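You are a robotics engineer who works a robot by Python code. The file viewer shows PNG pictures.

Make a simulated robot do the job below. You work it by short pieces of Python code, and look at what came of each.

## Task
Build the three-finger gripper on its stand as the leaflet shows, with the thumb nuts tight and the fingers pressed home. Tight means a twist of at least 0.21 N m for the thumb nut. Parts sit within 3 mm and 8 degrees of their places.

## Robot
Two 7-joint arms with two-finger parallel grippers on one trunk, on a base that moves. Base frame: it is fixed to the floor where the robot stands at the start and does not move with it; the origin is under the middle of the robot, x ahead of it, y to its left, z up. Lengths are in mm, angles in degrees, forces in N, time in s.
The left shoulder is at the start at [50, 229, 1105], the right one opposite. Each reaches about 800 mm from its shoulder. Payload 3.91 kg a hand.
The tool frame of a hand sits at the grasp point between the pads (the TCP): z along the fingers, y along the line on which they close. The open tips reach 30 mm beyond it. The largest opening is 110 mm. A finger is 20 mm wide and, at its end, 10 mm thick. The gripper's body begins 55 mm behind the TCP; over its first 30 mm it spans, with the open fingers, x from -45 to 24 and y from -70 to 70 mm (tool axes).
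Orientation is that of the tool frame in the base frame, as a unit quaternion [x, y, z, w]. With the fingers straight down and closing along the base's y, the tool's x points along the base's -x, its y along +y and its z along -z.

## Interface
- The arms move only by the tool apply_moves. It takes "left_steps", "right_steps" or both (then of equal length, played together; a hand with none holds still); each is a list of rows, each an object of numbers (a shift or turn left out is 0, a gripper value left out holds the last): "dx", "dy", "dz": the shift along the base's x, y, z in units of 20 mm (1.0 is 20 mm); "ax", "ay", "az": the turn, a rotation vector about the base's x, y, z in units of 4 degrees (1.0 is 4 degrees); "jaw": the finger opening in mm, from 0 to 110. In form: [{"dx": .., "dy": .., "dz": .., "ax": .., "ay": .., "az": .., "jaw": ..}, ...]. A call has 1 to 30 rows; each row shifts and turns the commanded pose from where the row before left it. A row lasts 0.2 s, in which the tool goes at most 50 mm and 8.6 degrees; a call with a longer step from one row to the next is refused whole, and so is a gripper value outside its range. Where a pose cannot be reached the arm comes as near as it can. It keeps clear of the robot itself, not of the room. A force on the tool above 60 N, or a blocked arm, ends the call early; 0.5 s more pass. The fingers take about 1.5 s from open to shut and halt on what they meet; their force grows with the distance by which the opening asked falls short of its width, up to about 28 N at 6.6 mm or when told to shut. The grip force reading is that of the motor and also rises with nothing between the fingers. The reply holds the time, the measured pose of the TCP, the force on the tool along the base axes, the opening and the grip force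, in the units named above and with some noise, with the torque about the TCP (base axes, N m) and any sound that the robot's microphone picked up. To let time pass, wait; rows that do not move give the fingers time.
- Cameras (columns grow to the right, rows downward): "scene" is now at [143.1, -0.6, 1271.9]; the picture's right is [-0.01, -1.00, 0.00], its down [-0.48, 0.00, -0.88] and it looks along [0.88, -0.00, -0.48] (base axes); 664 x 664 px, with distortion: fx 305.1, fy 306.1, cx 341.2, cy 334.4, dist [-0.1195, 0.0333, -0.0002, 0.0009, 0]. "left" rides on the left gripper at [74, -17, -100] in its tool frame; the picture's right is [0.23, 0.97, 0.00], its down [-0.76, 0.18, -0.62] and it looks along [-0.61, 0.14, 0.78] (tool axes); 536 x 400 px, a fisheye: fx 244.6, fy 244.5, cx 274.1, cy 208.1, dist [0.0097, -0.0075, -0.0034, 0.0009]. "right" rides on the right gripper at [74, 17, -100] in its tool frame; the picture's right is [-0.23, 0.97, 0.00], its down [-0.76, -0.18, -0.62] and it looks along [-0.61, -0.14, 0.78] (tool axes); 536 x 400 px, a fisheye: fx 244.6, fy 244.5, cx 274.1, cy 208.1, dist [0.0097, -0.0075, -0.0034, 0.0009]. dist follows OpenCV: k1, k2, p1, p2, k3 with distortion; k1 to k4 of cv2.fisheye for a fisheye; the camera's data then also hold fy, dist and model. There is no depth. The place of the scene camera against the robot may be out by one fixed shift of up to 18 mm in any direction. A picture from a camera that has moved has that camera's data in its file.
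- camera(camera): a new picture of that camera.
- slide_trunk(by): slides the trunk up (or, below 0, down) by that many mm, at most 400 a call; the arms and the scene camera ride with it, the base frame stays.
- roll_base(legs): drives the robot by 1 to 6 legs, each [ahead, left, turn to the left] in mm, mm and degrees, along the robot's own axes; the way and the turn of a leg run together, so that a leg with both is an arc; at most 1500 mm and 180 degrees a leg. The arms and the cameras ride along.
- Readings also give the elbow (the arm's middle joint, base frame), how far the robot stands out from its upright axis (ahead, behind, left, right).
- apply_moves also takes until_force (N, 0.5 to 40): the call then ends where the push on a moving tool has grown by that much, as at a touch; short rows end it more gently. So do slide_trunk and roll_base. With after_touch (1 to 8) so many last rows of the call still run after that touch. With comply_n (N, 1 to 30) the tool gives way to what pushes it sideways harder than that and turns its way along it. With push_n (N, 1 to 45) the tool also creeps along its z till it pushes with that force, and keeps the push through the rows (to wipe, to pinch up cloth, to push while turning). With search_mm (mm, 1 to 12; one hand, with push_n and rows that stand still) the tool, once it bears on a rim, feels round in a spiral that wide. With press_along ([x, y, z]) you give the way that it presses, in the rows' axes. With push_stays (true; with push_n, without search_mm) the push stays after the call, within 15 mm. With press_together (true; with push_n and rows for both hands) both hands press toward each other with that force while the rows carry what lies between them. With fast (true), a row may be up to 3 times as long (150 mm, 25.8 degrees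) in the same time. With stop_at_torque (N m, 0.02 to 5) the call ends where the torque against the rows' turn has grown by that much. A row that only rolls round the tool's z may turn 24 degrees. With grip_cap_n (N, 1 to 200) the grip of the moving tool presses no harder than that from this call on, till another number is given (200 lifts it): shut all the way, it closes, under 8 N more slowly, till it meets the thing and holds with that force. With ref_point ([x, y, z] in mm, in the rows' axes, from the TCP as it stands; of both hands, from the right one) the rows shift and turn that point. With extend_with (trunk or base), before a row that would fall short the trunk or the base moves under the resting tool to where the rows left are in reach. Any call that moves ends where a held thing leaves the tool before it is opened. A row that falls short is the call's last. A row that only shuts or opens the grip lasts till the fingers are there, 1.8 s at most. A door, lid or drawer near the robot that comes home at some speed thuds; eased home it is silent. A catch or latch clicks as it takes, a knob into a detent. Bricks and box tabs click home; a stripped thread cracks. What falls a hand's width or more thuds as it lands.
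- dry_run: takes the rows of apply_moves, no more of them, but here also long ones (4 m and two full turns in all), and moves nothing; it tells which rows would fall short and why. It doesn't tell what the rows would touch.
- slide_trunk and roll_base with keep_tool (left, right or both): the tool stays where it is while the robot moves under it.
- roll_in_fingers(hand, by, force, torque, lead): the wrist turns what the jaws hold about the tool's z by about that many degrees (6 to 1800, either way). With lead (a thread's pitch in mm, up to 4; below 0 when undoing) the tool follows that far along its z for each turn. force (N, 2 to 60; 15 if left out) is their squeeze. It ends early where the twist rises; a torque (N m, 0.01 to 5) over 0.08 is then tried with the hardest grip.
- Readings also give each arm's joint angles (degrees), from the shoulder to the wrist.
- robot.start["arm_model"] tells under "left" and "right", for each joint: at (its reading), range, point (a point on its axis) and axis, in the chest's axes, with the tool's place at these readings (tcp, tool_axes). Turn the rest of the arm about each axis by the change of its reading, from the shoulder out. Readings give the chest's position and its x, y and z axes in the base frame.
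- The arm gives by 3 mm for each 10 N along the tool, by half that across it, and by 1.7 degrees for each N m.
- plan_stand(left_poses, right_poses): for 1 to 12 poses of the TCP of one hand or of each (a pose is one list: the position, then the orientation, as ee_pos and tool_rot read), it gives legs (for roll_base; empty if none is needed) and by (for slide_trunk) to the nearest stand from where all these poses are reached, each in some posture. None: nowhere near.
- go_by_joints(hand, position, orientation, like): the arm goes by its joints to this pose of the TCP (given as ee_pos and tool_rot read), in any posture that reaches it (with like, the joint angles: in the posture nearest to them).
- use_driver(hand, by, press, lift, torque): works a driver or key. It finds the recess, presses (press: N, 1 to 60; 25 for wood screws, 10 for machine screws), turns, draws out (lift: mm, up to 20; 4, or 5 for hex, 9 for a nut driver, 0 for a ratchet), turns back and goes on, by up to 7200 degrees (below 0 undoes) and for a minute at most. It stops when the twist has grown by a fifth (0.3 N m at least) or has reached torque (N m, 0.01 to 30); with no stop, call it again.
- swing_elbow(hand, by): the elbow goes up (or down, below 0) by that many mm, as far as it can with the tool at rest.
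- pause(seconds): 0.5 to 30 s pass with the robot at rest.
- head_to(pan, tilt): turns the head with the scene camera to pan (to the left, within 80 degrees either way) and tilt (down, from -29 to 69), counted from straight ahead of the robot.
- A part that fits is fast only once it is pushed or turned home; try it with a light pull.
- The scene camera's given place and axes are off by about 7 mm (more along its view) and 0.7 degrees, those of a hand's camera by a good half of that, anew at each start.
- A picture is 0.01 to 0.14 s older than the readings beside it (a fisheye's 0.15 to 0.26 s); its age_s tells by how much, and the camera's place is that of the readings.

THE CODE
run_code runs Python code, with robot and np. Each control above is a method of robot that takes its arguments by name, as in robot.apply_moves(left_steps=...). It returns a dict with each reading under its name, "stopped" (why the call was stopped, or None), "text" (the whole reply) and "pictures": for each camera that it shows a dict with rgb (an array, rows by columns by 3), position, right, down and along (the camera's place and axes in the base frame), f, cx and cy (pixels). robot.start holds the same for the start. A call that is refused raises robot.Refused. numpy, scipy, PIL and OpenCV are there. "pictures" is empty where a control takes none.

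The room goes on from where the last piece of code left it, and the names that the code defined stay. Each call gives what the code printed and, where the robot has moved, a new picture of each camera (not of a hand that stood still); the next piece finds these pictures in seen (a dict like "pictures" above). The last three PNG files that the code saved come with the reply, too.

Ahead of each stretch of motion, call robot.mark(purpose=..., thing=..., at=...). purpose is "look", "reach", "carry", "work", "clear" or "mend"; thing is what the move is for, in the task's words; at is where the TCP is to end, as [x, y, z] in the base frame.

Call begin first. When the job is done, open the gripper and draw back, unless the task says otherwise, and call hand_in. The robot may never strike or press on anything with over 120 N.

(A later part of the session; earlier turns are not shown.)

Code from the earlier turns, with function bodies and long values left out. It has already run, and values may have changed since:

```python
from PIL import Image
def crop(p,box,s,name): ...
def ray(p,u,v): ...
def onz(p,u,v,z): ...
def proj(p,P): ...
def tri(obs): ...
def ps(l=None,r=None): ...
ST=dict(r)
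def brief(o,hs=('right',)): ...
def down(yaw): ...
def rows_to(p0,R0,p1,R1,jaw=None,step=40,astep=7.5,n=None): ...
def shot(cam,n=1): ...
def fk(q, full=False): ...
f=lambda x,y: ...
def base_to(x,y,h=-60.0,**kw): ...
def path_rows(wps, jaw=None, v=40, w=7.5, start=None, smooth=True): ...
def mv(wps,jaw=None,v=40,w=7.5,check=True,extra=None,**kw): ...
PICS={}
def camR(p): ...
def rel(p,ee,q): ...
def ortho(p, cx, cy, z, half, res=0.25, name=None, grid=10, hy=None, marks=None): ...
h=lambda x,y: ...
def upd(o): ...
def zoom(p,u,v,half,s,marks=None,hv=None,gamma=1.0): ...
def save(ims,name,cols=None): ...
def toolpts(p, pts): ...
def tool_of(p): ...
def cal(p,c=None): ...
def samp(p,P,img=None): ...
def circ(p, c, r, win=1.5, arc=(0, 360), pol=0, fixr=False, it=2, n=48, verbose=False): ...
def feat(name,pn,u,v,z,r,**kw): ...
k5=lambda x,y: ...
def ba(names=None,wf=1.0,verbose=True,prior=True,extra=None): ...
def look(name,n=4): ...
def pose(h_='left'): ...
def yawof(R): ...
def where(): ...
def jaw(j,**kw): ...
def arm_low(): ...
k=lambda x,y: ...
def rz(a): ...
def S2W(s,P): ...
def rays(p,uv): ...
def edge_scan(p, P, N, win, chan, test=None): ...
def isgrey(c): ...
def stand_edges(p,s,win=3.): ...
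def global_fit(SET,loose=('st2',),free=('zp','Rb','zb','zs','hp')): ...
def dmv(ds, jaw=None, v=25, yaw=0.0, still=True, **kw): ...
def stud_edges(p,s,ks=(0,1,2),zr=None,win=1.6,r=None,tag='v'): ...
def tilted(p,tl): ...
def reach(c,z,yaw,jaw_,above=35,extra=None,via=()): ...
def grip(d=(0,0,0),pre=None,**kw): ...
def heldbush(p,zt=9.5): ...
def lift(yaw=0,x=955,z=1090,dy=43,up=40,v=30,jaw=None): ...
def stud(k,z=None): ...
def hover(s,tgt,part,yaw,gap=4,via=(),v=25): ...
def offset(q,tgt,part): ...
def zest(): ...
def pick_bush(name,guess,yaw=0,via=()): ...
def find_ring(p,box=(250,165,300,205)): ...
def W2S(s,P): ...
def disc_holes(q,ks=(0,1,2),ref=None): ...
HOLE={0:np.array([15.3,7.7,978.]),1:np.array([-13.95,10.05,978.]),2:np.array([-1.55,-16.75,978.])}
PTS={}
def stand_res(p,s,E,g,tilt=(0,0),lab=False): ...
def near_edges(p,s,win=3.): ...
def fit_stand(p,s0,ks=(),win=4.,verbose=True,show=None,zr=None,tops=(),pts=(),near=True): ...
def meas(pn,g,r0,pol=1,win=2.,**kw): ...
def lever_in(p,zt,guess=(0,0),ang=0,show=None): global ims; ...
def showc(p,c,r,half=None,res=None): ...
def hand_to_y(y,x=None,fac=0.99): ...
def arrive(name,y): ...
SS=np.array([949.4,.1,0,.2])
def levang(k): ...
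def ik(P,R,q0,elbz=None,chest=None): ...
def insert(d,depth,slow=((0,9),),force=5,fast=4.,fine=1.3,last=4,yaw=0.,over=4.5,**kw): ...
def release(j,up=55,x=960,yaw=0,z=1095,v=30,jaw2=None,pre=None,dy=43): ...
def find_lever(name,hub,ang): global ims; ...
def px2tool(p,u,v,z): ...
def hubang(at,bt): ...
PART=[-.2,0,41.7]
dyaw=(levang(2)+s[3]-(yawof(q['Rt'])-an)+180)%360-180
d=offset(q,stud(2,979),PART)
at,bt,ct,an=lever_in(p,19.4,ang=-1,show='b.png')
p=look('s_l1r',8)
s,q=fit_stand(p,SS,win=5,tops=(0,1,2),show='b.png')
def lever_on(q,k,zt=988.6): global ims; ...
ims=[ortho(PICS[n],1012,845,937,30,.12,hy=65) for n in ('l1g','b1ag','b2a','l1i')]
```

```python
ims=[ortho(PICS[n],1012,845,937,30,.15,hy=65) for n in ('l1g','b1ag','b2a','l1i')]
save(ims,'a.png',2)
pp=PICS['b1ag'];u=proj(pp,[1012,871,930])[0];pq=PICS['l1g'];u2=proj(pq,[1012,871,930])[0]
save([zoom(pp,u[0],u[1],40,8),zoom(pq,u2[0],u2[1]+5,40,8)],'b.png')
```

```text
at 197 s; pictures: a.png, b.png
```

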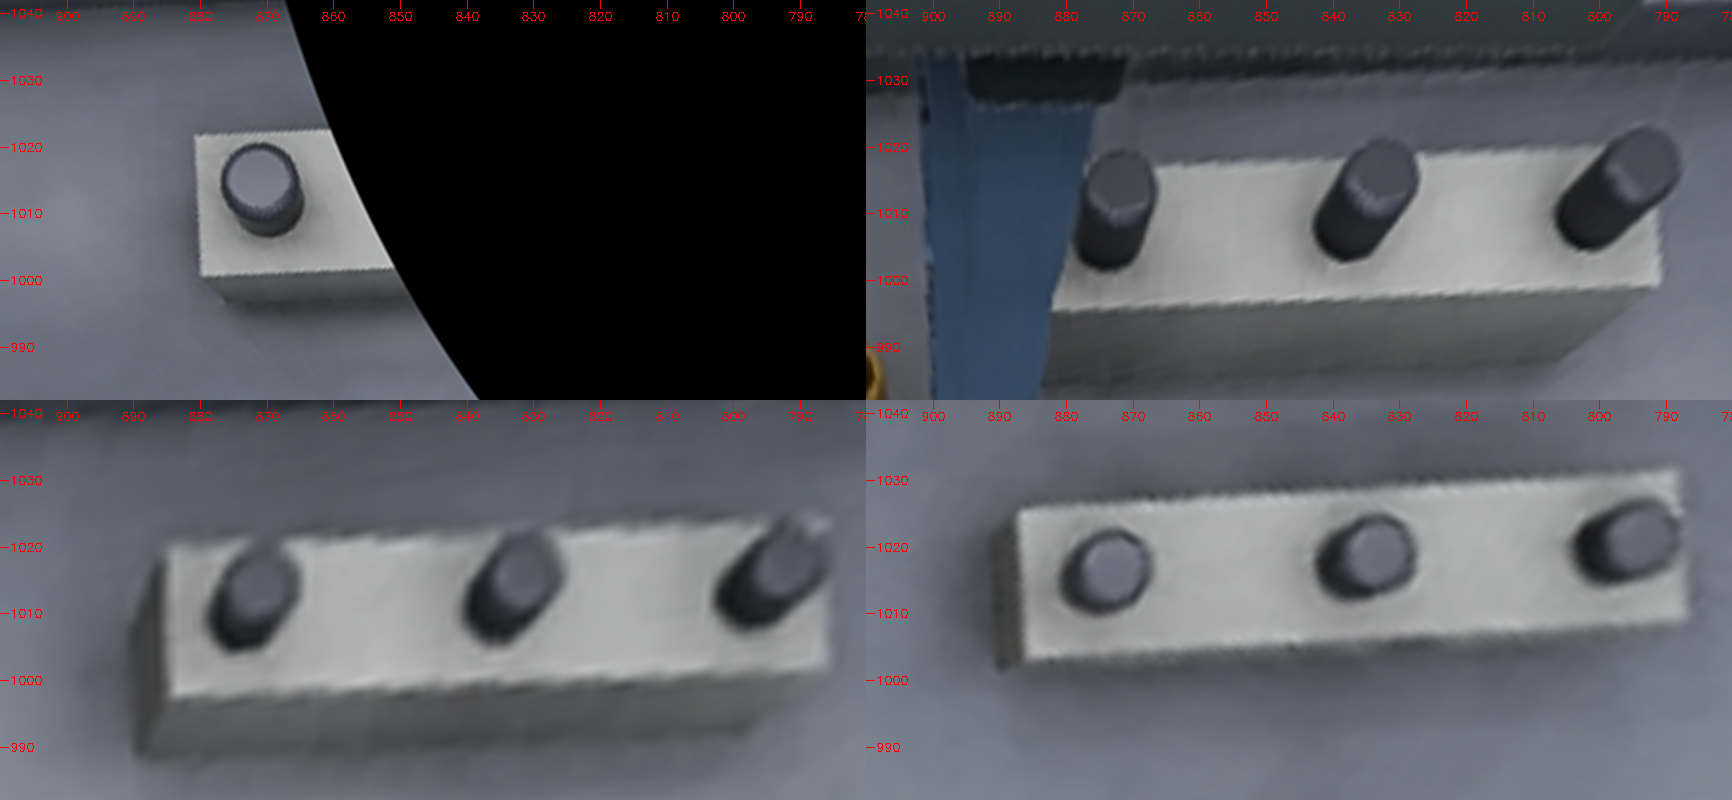

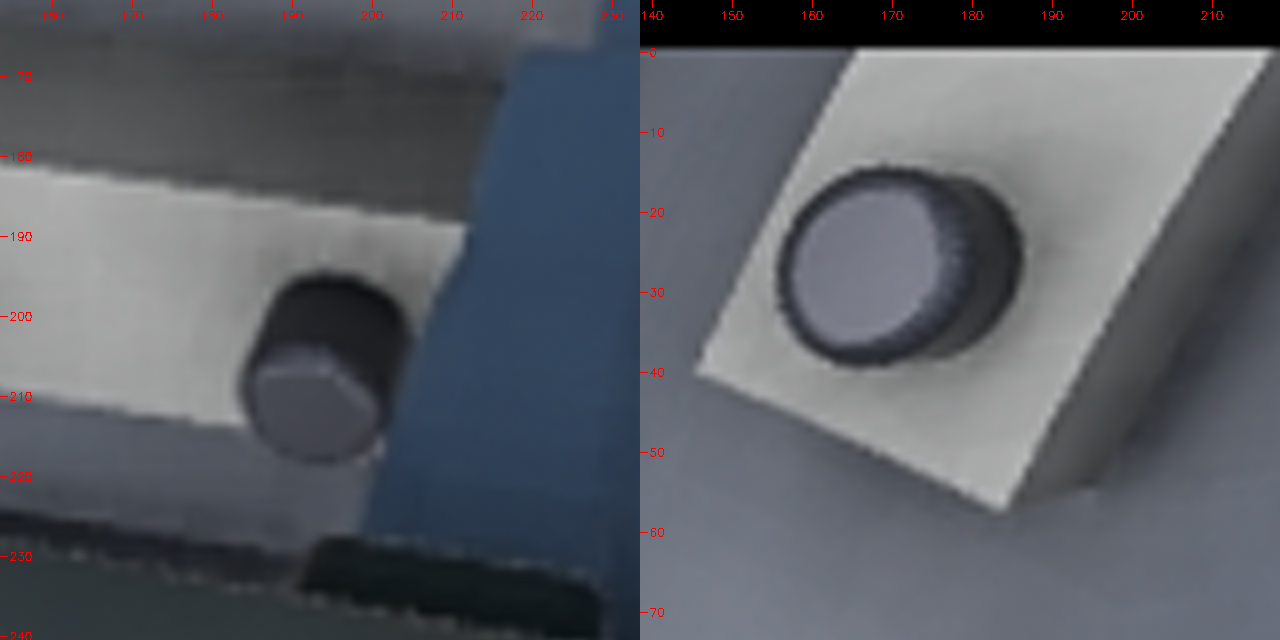

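```python
robot.mark(purpose='reach',thing='drive pin',at=[1018,792,959])
hand_to_y(790,x=222)
reach([1018.5,792.5],971,101,24,above=30)
p=look('p1g',8)
Image.fromarray(zoom(p,274,150,60,7,hv=70)).save('a.png')
ims=[];c=meas(p,[1018.5,792.5,937],4.6,pol=0,win=3);print(p['Rt'].T@(c-p['t']));save(ims,'b.png')
```

```text
arm centre line to leaflet top edge 117 shoulder [ 432.57   43.14 1279.2 ] elbow [ 709.91  183.17 1278.45] wrist [ 964.3    23.01 1285.82]
t 201.3 stopped None base [222.6, 724.7, -59.2]
 left pos [977.6, 779.0, 1096.1] z-axis [-0.   -0.01 -1.  ] yaw 100.9 F [0.1, -0.4, 0.3] T [-0.02, 0.01, 0.0] open 24.0 grip 0.0
  joints [61.1, 89.6, -59.4, 66.5, -90.7, 91.6, -43.1] elbow [723.7, 941.2, 1278.0]
t 203.5 stopped None base [222.5, 724.6, -59.2]
 left pos [1018.9, 790.1, 973.8] z-axis [ 0. -0. -1.] yaw 100.9 F [-0.1, -1.3, -0.5] T [0.0, 0.0, -0.01] open 24.0 grip 0.0
  joints [52.1, 76.5, -63.0, 42.3, -88.0, 77.0, -56.4] elbow [740.0, 885.5, 1231.0]
  > left joints allow a turn about the tool's z of: [110.0, -220.0]
   [1019.83  789.    937.  ] r 5.49 e 0.13 n 45
[ 2.18 -1.7  36.68]
at 204 s; pictures: scene, right, left, a.png, b.png
```

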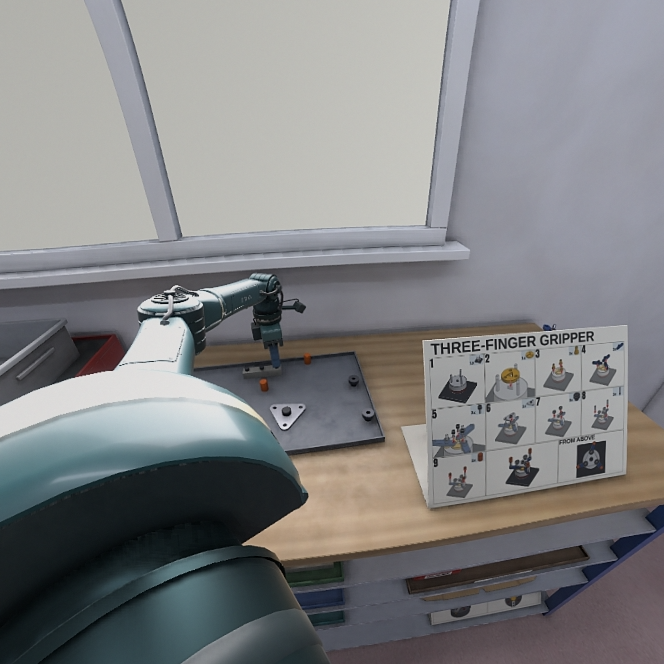

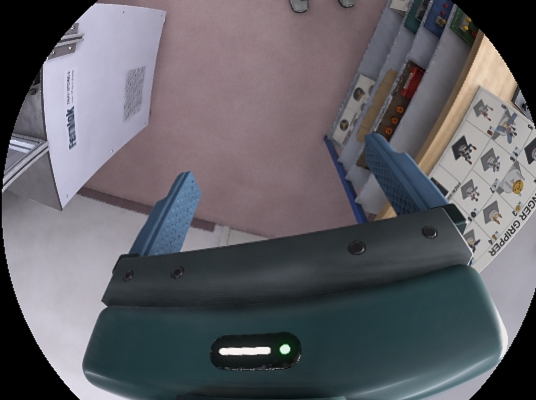

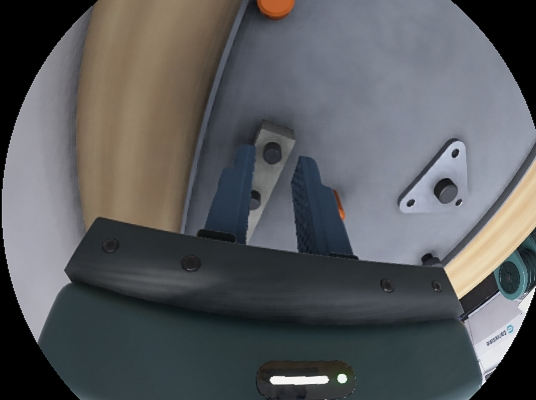

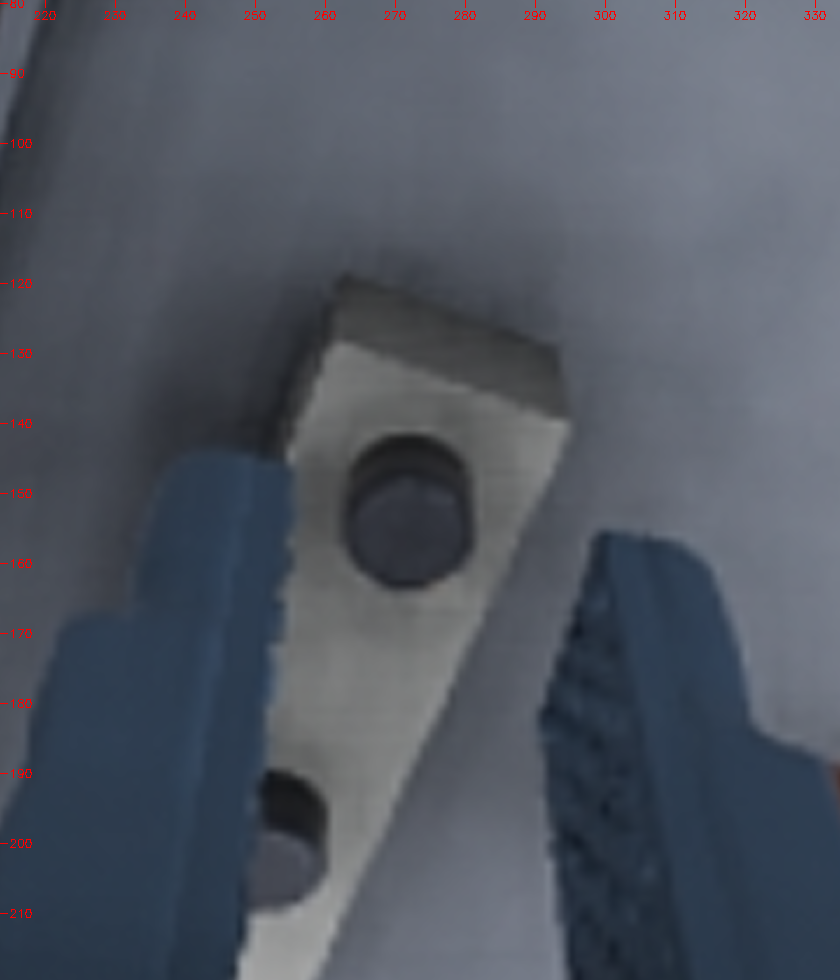

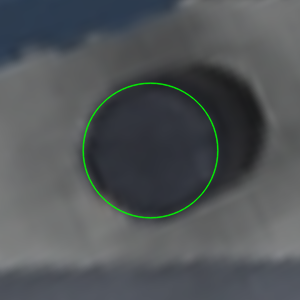

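```python
def pin_head(p,z,guess):
    global ims;ims=[]
    cam=p['position'];a=np.degrees(np.arctan2(guess[1]-cam[1],guess[0]-cam[0]))
    c=meas(p,[guess[0],guess[1],z],5.5,pol=1,win=3,arc=(a-95,a+95));return c
def touch_grip(d,down_,j,back=.8):
    rows=[dict(dx=float(d[0]/20),dy=float(d[1]/20),dz=-.1,jaw=float(j)),dict(dz=-.1)];done=4
    while done<down_-4:
        st=min(4,down_-4-done+.01);rows.append(dict(dz=float(-st/20)));done+=st
    rows+=[dict(dz=-.06) for i in range(8)]+[dict(dz=back/20)]
    o=upd(robot.apply_moves(left_steps=rows,until_force=2.5,after_touch=1));brief(o,('left',))
    assert 'a touch' in o['text']
    return jaw(0)
c=pin_head(p,936,(1019.8,789.3));print(p['Rt'].T@(c-p['t']))
touch_grip(c-p['t'],zest()-957.5,17)
zg=zest();print(zg)
p=look('p1h',6)
Image.fromarray(zoom(p,274,160,35,12,hv=35)).save('a.png')
```

```text
[1019.81  788.99  936.  ] r 5.92 e 0.07 n 48
[ 2.18 -1.69 37.68]
t 206.5 stopped None base [222.5, 724.6, -59.2]
 left pos [1022.4, 787.3, 956.7] z-axis [ 0. -0. -1.] yaw 100.9 F [0.5, 0.3, 0.2] T [-0.02, -0.01, 0.01] open 17.1 grip 0.1
  joints [51.6, 73.4, -63.1, 37.6, -88.1, 75.5, -58.5] elbow [740.6, 872.4, 1220.6]
  > left joints allow a turn about the tool's z of: [110.0, -230.0]
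  > a touch in row 11; it went on from row 14
t 207.1 stopped None base [222.5, 724.6, -59.2]
 left pos [1022.1, 787.3, 956.7] z-axis [ 0. -0. -1.] yaw 100.9 F [-1.6, 0.6, -0.2] T [-0.03, 0.05, 0.01] open 10.6 grip 28.2
  joints [51.6, 73.4, -63.1, 37.6, -88.0, 75.6, -58.5] elbow [740.6, 872.4, 1220.6]
  > left joints allow a turn about the tool's z of: [110.0, -230.0]
955.8661120485463
at 207 s; pictures: scene, left, a.png
```

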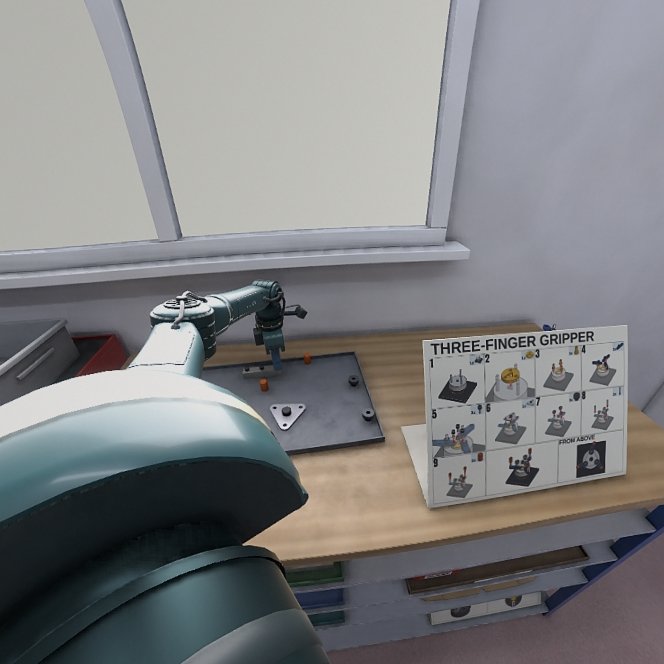

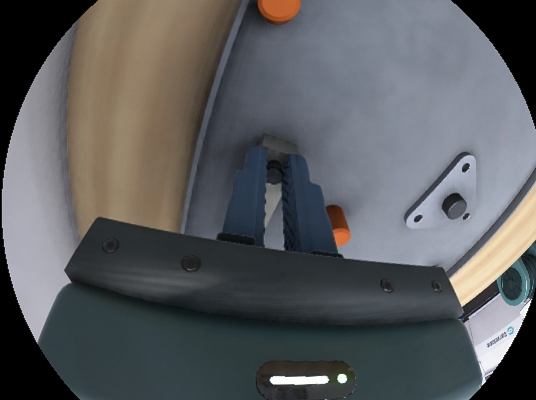

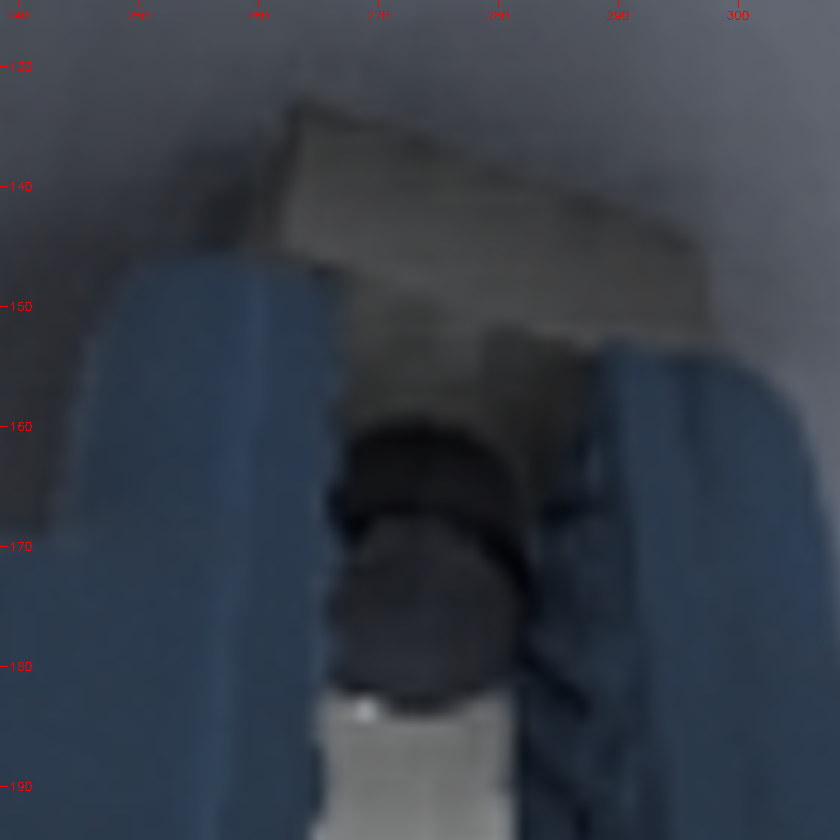

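```python
robot.mark(purpose='carry',thing='drive pin',at=[935,10,1019])
def lift2(yaw,x=950,dy=43,z=1095,up=26,slowv=13):
    t,R=pose();bx,by,bh=ST['robot x, y, heading']
    r1=[dict(dz=.25),dict(dz=.45)]+[dict(dz=(up-14)/20)]
    t1=t+[0,0,up]
    r2=path_rows([(t1+[0,0,15],None),([x-215+bx,by+dy,z],down(yaw))],v=30,start=(t1,R))
    o=upd(robot.apply_moves(left_steps=r1+r2));brief(o,('left',));assert o['stopped'] is None;return o
lift2(101,x=945)
p=look('p1i',10)
t,Rt=p['t'],p['Rt']
Image.fromarray(zoom(p,274,163,28,16,hv=28,gamma=.7,marks=proj(p,t+(Rt@np.array([[0,0,z] for z in (20,30.8,40,48)]).T).T))).save('a.png')
arm_low()
```

```text
t 209.5 stopped None base [222.5, 724.6, -59.2]
 left pos [951.6, 766.7, 1097.4] z-axis [-0. -0. -1.] yaw 100.9 F [-0.8, 0.5, 0.1] T [0.0, 0.01, 0.02] open 10.6 grip 28.2
  joints [57.2, 93.2, -57.7, 75.8, -88.2, 89.8, -36.8] elbow [718.3, 952.6, 1289.3]
  > left joints allow a turn about the tool's z of: [130.0, -200.0]
  arm centre line to leaflet top edge 125 shoulder [ 445.49  800.2  1278.28] elbow [ 714.9   954.67 1287.43] wrist [ 950.36  767.63 1287.96]
at 209 s; pictures: scene, left, a.png
```

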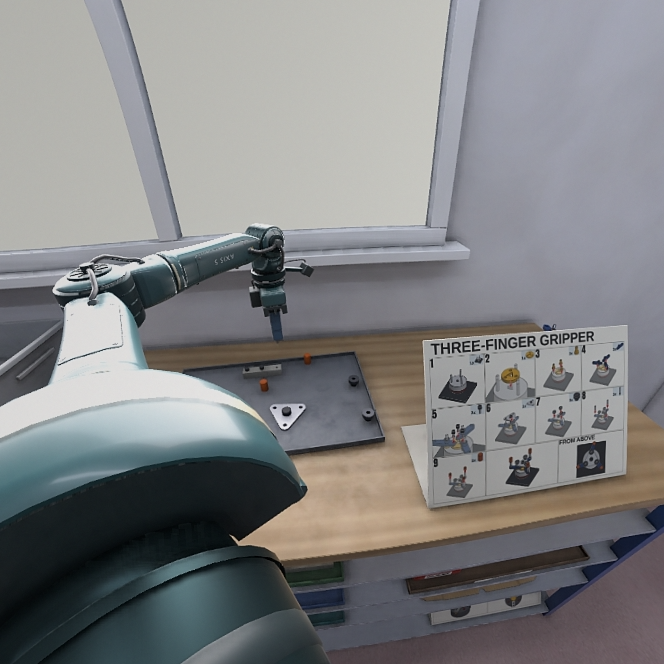

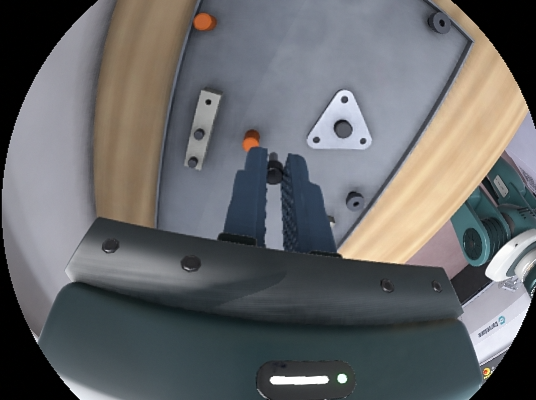

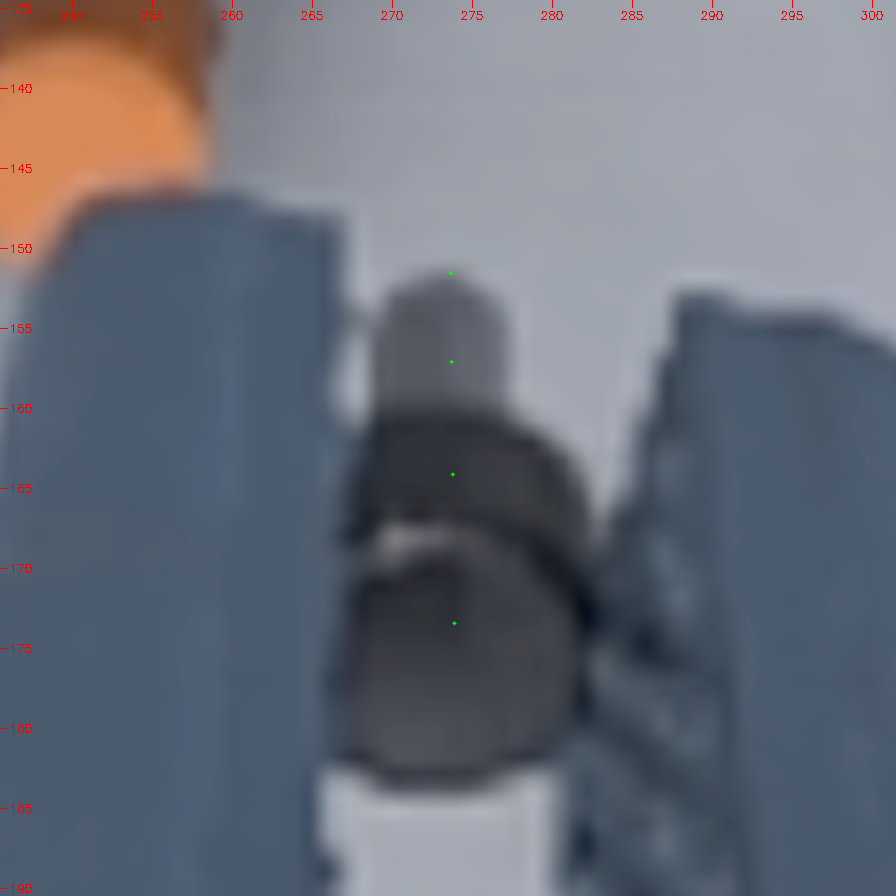

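```python
def heldpin(p,zb=30.8,show=None,g=(0,0)):
    global ims;ims=[];t,Rt=p['t'],p['Rt'];cam=p['position']
    P=t+Rt@[g[0],g[1],zb];a=np.degrees(np.arctan2(cam[1]-P[1],cam[0]-P[0]))
    out=[]
    for z,r0,arc,win in ((zb+16.2,2.9,(a-100,a+100),1.8),(zb-9.8,5.5,(a+145,a+215),2.5),(zb,5.5,(a-50,a+50),1.5)):
        P=t+Rt@[g[0],g[1],z]
        c,r,e,n=circ(p,P,r0,pol=1,win=win,arc=arc,fixr=True,it=3);v=Rt.T@(c-t);out.append(v);ims.append(showc(p,c,r));print('   pin z %.1f:'%z,v,'e %.2f n %d'%(e,n))
    if show: save(ims,show)
    return out
heldpin(p,g=(-2,0),show='b.png')
PART=[-2.1,0,48]
LP={0:np.array([15.4,8.4,988.6]),1:np.array([-14.0,10.5,988.6]),2:np.array([-1.3,-17.1,988.6])}
for k_ in LP: PTS['cl%d'%k_]=(LP[k_],3.9,1)
p=arrive('s_p1',15)
hover(SS,LP[1],PART,101,gap=9,v=22)
p=look('s_p1h',10);s,q=fit_stand(p,SS,win=6,tops=(2,0),pts=('cl0','cl2'),show='a.png');d=offset(q,LP[1],PART)
heldpin(p,g=(-2,0))
Image.fromarray(zoom(p,274,155,28,16,hv=28,gamma=.7,marks=proj(q,S2W(s,[LP[1]+3.8*np.array([np.cos(a),np.sin(a),0]) for a in np.arange(0,6.28,.3)])))).save('c.png')
```

```text
pin z 47.0: [-2.58  0.15 47.  ] e 0.05 n 48
   pin z 21.0: [-2.64 -0.08 21.  ] e 0.09 n 48
   pin z 30.8: [-2.55  0.52 30.8 ] e 0.11 n 46
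  arm centre line to leaflet top edge 125 shoulder [ 445.49  800.2  1278.28] elbow [ 714.9   954.67 1287.43] wrist [ 950.36  767.63 1287.96]
t 213.6 stopped None base [202.7, -15.1, -59.3]
 left pos [931.4, 24.4, 1099.0] z-axis [-0. -0. -1.] yaw 100.6 F [-0.2, 0.7, 0.2] T [0.0, -0.01, 0.01] open 10.6 grip 27.6
  joints [57.2, 93.1, -57.7, 75.7, -88.2, 89.9, -36.9] elbow [695.9, 211.2, 1285.8]
t 214.8 stopped None base [202.7, -15.6, -59.3]
 left pos [938.1, 7.8, 1046.0] z-axis [-0.  0. -1.] yaw 101.2 F [0.1, 0.2, -0.4] T [-0.04, -0.01, -0.01] open 10.6 grip 27.9
  joints [53.5, 88.6, -60.4, 72.0, -88.6, 83.1, -36.3] elbow [703.9, 195.6, 1274.1]
  > left joints allow a turn about the tool's z of: [130.0, -200.0]
  stand [947.52  -0.76   0.49   0.06] sd [0.18 0.17 0.19 0.09] tilt [0.04 0.13] {'p0': (32, 1.0), 'p1': (19, 0.5), 'p2': (33, 0.3), 'p3': (22, 0.5), 'rim': (45, 0.5), 's2': (2, 0.5), 's0': (2, 0.5), 'cl0': (2, 0.4), 'cl2': (2, 1.1)}
  offset to target [-1.63  0.6  -8.54] tool yaw rel 100.99 lean [-0.23 -0.08]
   pin z 47.0: [ 0.57  0.86 47.01] e 0.10 n 28
   pin z 21.0: [-3.78 -1.67 20.99] e 0.04 n 39
   pin z 30.8: [-2.6   0.46 30.8 ] e 0.11 n 48
at 215 s; pictures: scene, right, left, b.png, a.png, c.png
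```

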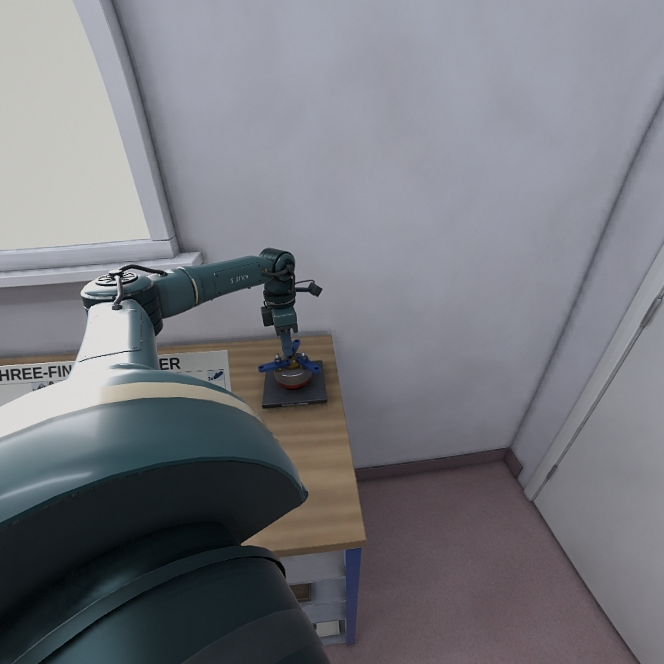

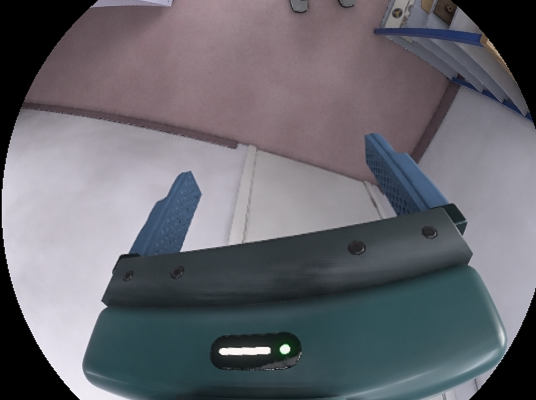

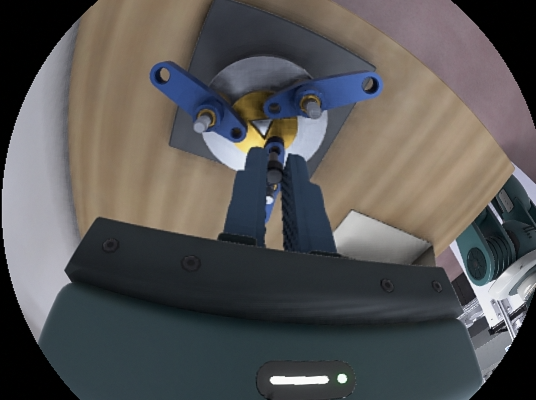

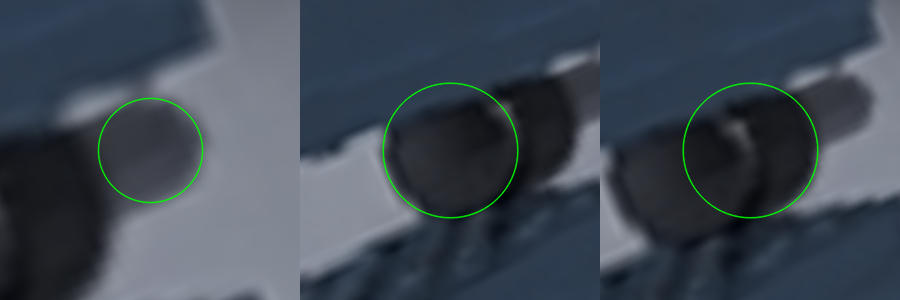

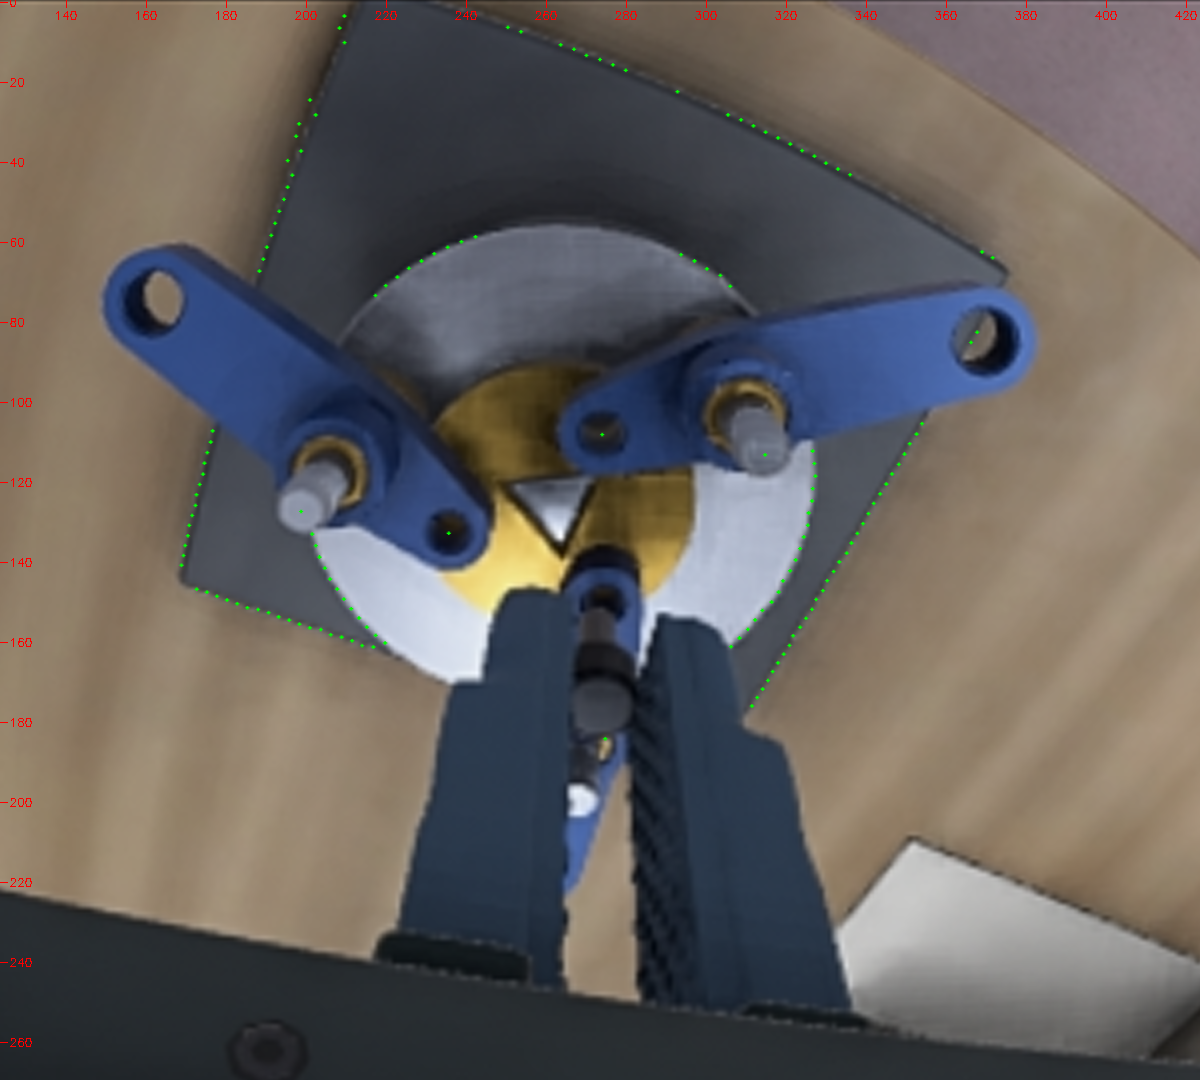

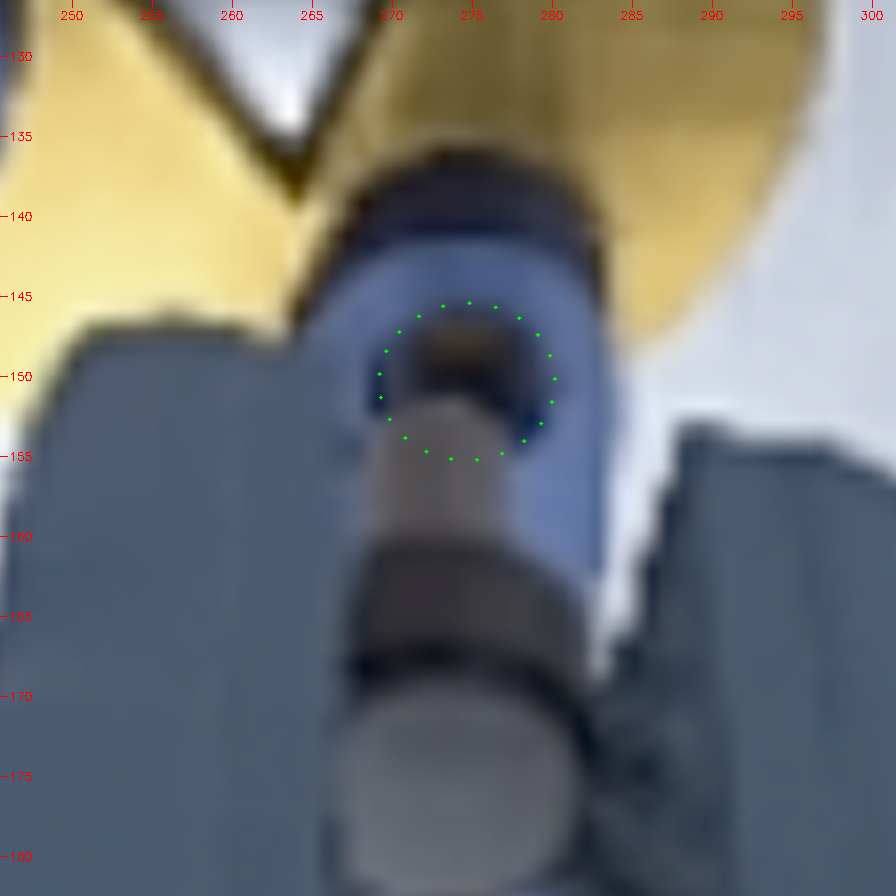

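```python
PART=[-2.55,.15,48]
o=insert([-1.1,.25],25.7,slow=((5,21),),force=3.5,fine=1.1)
p=look('s_p1s',8);s,q=fit_stand(p,SS,win=4,tops=(2,0),pts=('cl0','cl2'));d=offset(q,LP[1],[-2.55,.15,30.8])
Image.fromarray(zoom(p,274,160,35,12,hv=35,gamma=.7)).save('c.png')
```

```text
t 219.7 stopped stopped in row 22 (left hand): the force on the tool changed by as much as was asked; the commanded pose now lies on the row's line, as far along as the tool got base [202.7, -15.6, -59.3]
 left pos [936.7, 7.1, 1019.8] z-axis [-0.  0. -1.] yaw 101.0 F [-0.9, 0.2, 1.1] T [0.05, -0.02, 0.0] open 10.6 grip 27.9
  joints [50.9, 87.8, -62.1, 71.6, -87.6, 78.9, -36.3] elbow [706.2, 192.0, 1266.9]
  > left joints allow a turn about the tool's z of: [130.0, -200.0]
  > stopped in row 22 (left hand): the force on the tool changed by as much as was asked; the commanded pose now lies on the row's line, as far along as the tool got
  went down 25.8 of 25.7 expected
  stand [949.61  -0.17   0.72   0.12] sd [0.15 0.15 0.19 0.1 ] tilt [-0.    0.01] {'p0': (33, 1.0), 'p1': (14, 0.7), 'p2': (25, 0.5), 'p3': (23, 0.3), 'rim': (41, 0.5), 's2': (2, 2.3), 's0': (2, 0.4), 'cl0': (2, 1.6), 'cl2': (2, 5.1)}
  offset to target [ 0.47  1.17 -0.02] tool yaw rel 100.87 lean [-0.15 -0.11]
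at 220 s; pictures: scene, left, c.png
```

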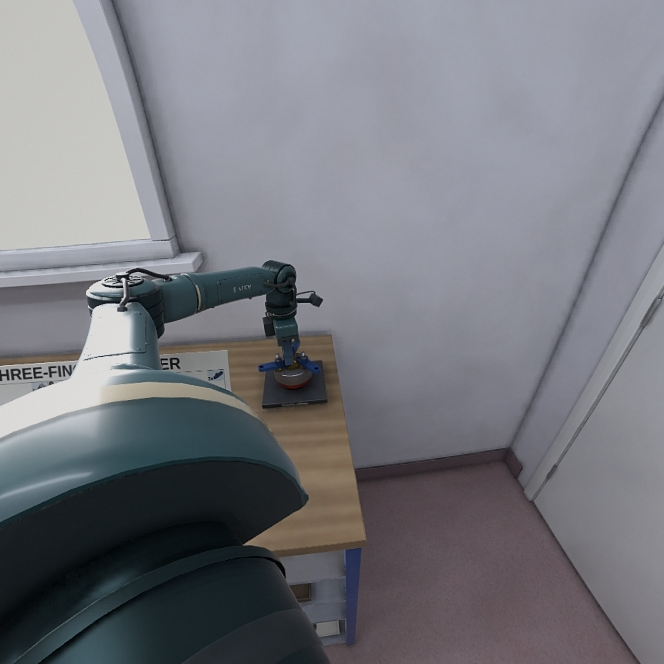

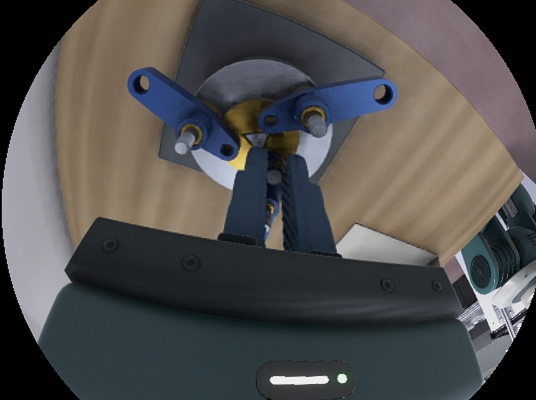

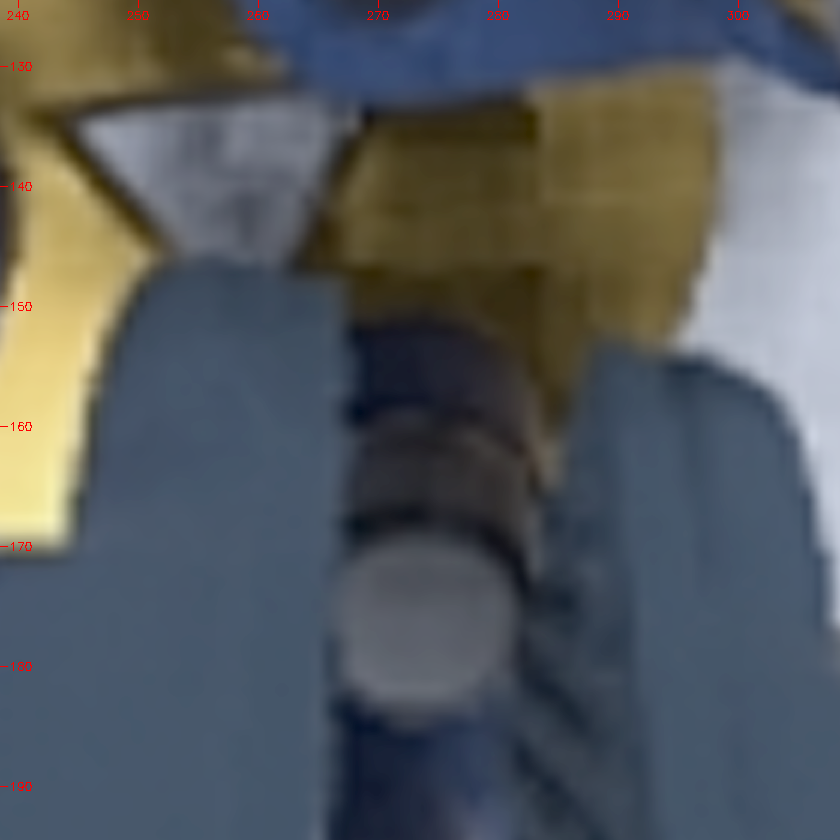

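```python
robot.mark(purpose='clear',thing='drive pin',at=[960,35,1095])
release(18,up=36,x=972,yaw=41,dy=55,jaw2=22)
p=look('s_p1r',4);Image.fromarray(zoom(p,274,110,100,4.5)).save('b.png')
robot.mark(purpose='reach',thing='drive pin',at=[1017,831,956])
hand_to_y(830,x=226)
reach([1017,831],972,41,22,above=30)
p=look('p2g',8)
Image.fromarray(zoom(p,274,150,60,7,hv=70)).save('a.png')
c=pin_head(p,935,(1017,831));print(p['Rt'].T@(c-p['t']));save(ims,'c.png')
```

```text
t 222.7 stopped None base [202.7, -15.6, -59.3]
 left pos [960.4, 38.0, 1094.2] z-axis [ 0.01 -0.01 -1.  ] yaw 40.6 F [0.4, 0.3, 0.7] T [0.01, -0.01, -0.01] open 21.8 grip 0.0
  joints [55.6, 89.5, -54.0, 65.6, -90.8, 90.9, -104.0] elbow [701.3, 198.8, 1278.5]
  > left joints allow a turn about the tool's z of: [60.0, -270.0]
  arm centre line to leaflet top edge 117 shoulder [ 426.43   59.24 1279.  ] elbow [ 704.58  197.65 1277.99] wrist [ 960.55   40.   1284.71]
t 227.1 stopped None base [226.9, 788.5, -59.4]
 left pos [982.7, 839.7, 1094.2] z-axis [ 0.01 -0.   -1.  ] yaw 40.7 F [-0.3, 0.6, -0.1] T [-0.02, -0.02, 0.02] open 21.8 grip 0.1
  joints [55.6, 89.5, -53.9, 65.5, -90.8, 91.0, -104.0] elbow [723.7, 995.9, 1277.0]
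t 228.7 stopped None base [226.9, 789.0, -59.4]
 left pos [1016.8, 831.2, 972.1] z-axis [ 0.01  0.   -1.  ] yaw 40.7 F [0.4, -1.2, -0.1] T [0.01, 0.0, 0.03] open 21.8 grip 0.0
  joints [49.5, 74.9, -57.1, 44.0, -92.3, 78.4, -113.4] elbow [744.8, 937.5, 1223.7]
  > left joints allow a turn about the tool's z of: [50.0, -280.0]
   [1017.23  830.96  935.  ] r 5.75 e 0.09 n 47
[-0.72 -1.7  36.96]
at 229 s; pictures: scene, right, left, b.png, a.png, c.png
```

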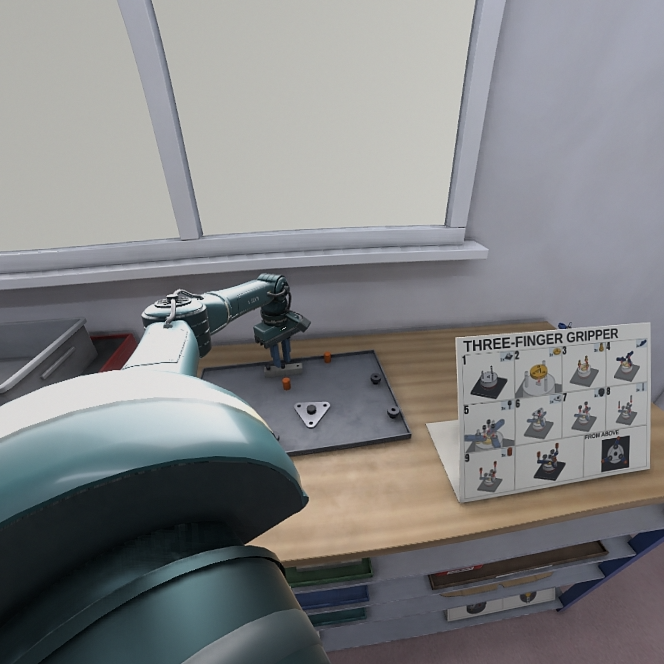

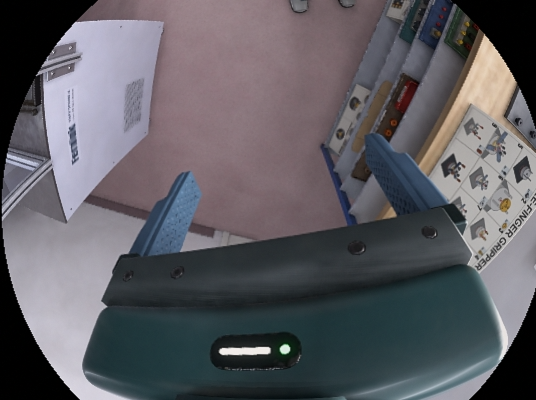

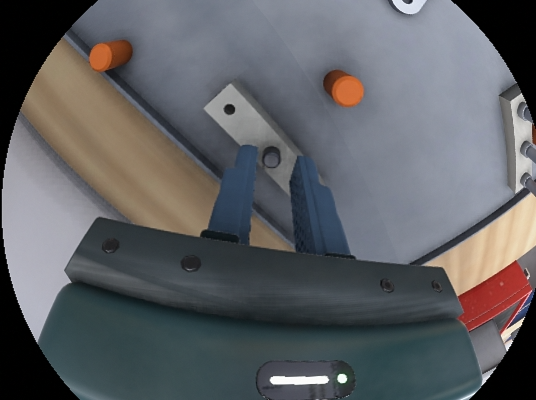

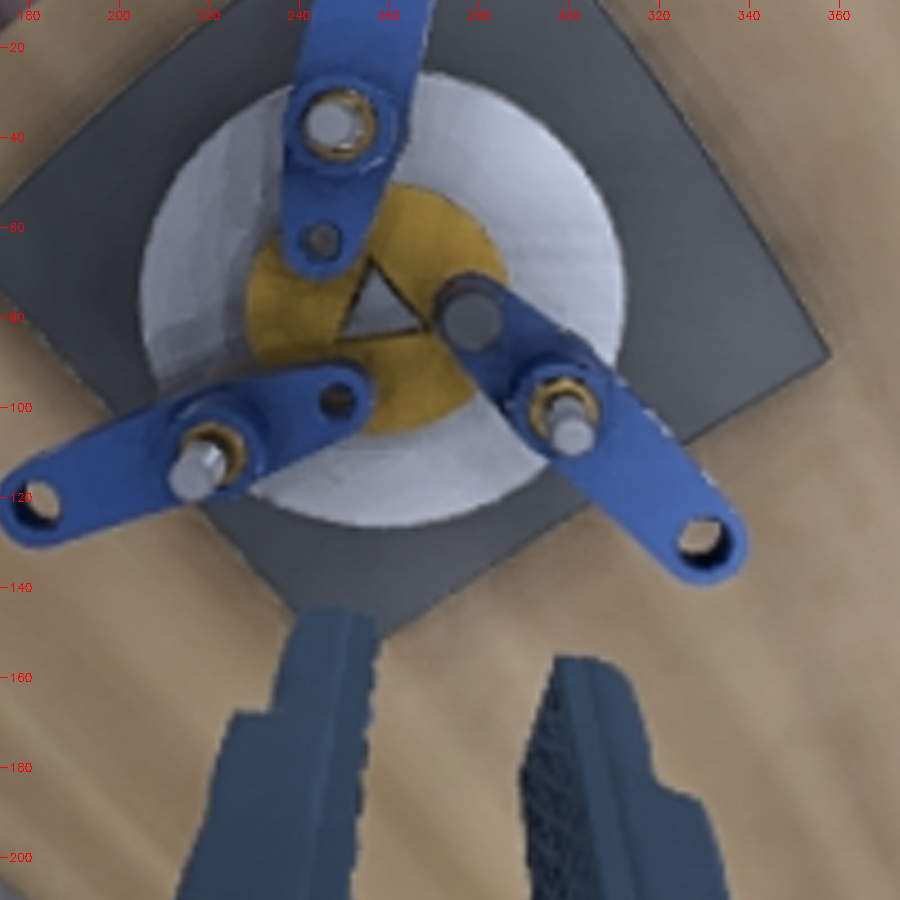

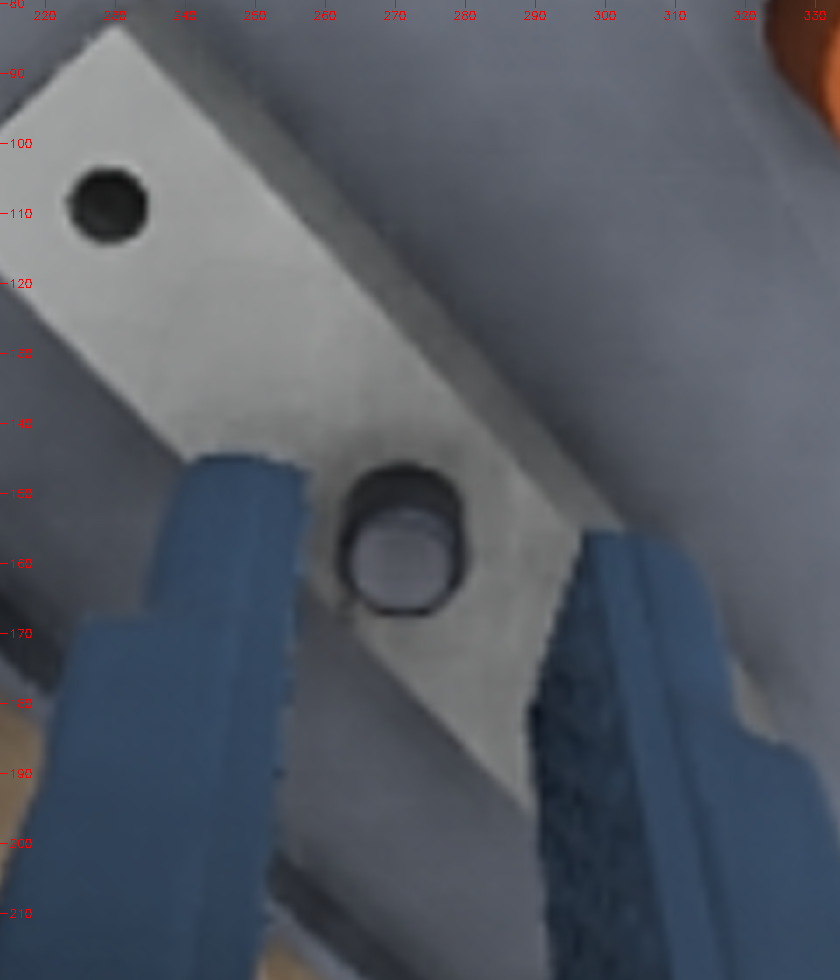

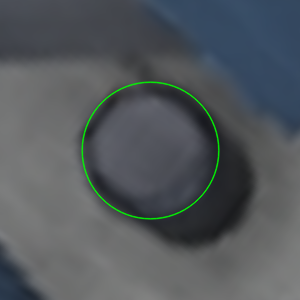

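```python
touch_grip(c-p['t']-p['Rt']@[2.2,0,0],zest()-955.2,17)
assert 10<ST['left_opening']<11.3
robot.mark(purpose='carry',thing='drive pin',at=[948,-17,1019])
lift2(41,x=955)
p=look('p2i',10)
t,Rt=p['t'],p['Rt']
Image.fromarray(zoom(p,274,160,28,16,hv=28,gamma=.7,marks=proj(p,t+(Rt@np.array([[0,0,z] for z in (20,30.8,40,48)]).T).T))).save('a.png')
heldpin(p,g=(1.5,0),show='b.png')
```

```text
t 232.0 stopped None base [227.0, 789.0, -59.4]
 left pos [1021.3, 831.2, 956.5] z-axis [ 0.  0. -1.] yaw 41.2 F [-0.7, -0.7, 0.8] T [-0.01, 0.0, -0.04] open 16.7 grip 0.1
  joints [49.6, 72.0, -57.1, 38.8, -92.8, 77.1, -115.7] elbow [743.5, 926.9, 1215.3]
  > left joints allow a turn about the tool's z of: [50.0, -280.0]
  > a touch in row 11; it went on from row 14
t 232.6 stopped None base [226.9, 789.0, -59.4]
 left pos [1021.1, 831.3, 956.6] z-axis [ 0.  0. -1.] yaw 41.2 F [-0.3, -0.1, 0.8] T [-0.01, 0.03, -0.04] open 10.8 grip 28.1
  joints [49.6, 72.0, -57.2, 38.9, -92.8, 77.1, -115.6] elbow [743.5, 926.9, 1215.3]
  > left joints allow a turn about the tool's z of: [50.0, -280.0]
t 234.8 stopped None base [227.0, 789.0, -59.4]
 left pos [966.2, 831.3, 1095.5] z-axis [-0.01 -0.   -1.  ] yaw 40.7 F [0.1, -0.3, 0.1] T [0.0, 0.01, -0.02] open 10.8 grip 27.9
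  joints [53.1, 91.3, -53.0, 70.9, -88.9, 90.3, -100.0] elbow [720.7, 1005.3, 1285.0]
  > left joints allow a turn about the tool's z of: [70.0, -270.0]
   pin z 47.0: [ 2.25  0.07 47.  ] e 0.10 n 44
   pin z 21.0: [ 2.75 -0.2  21.01] e 0.04 n 48
   pin z 30.8: [ 2.98  0.07 30.81] e 0.09 n 48
at 235 s; pictures: scene, left, a.png, b.png
```

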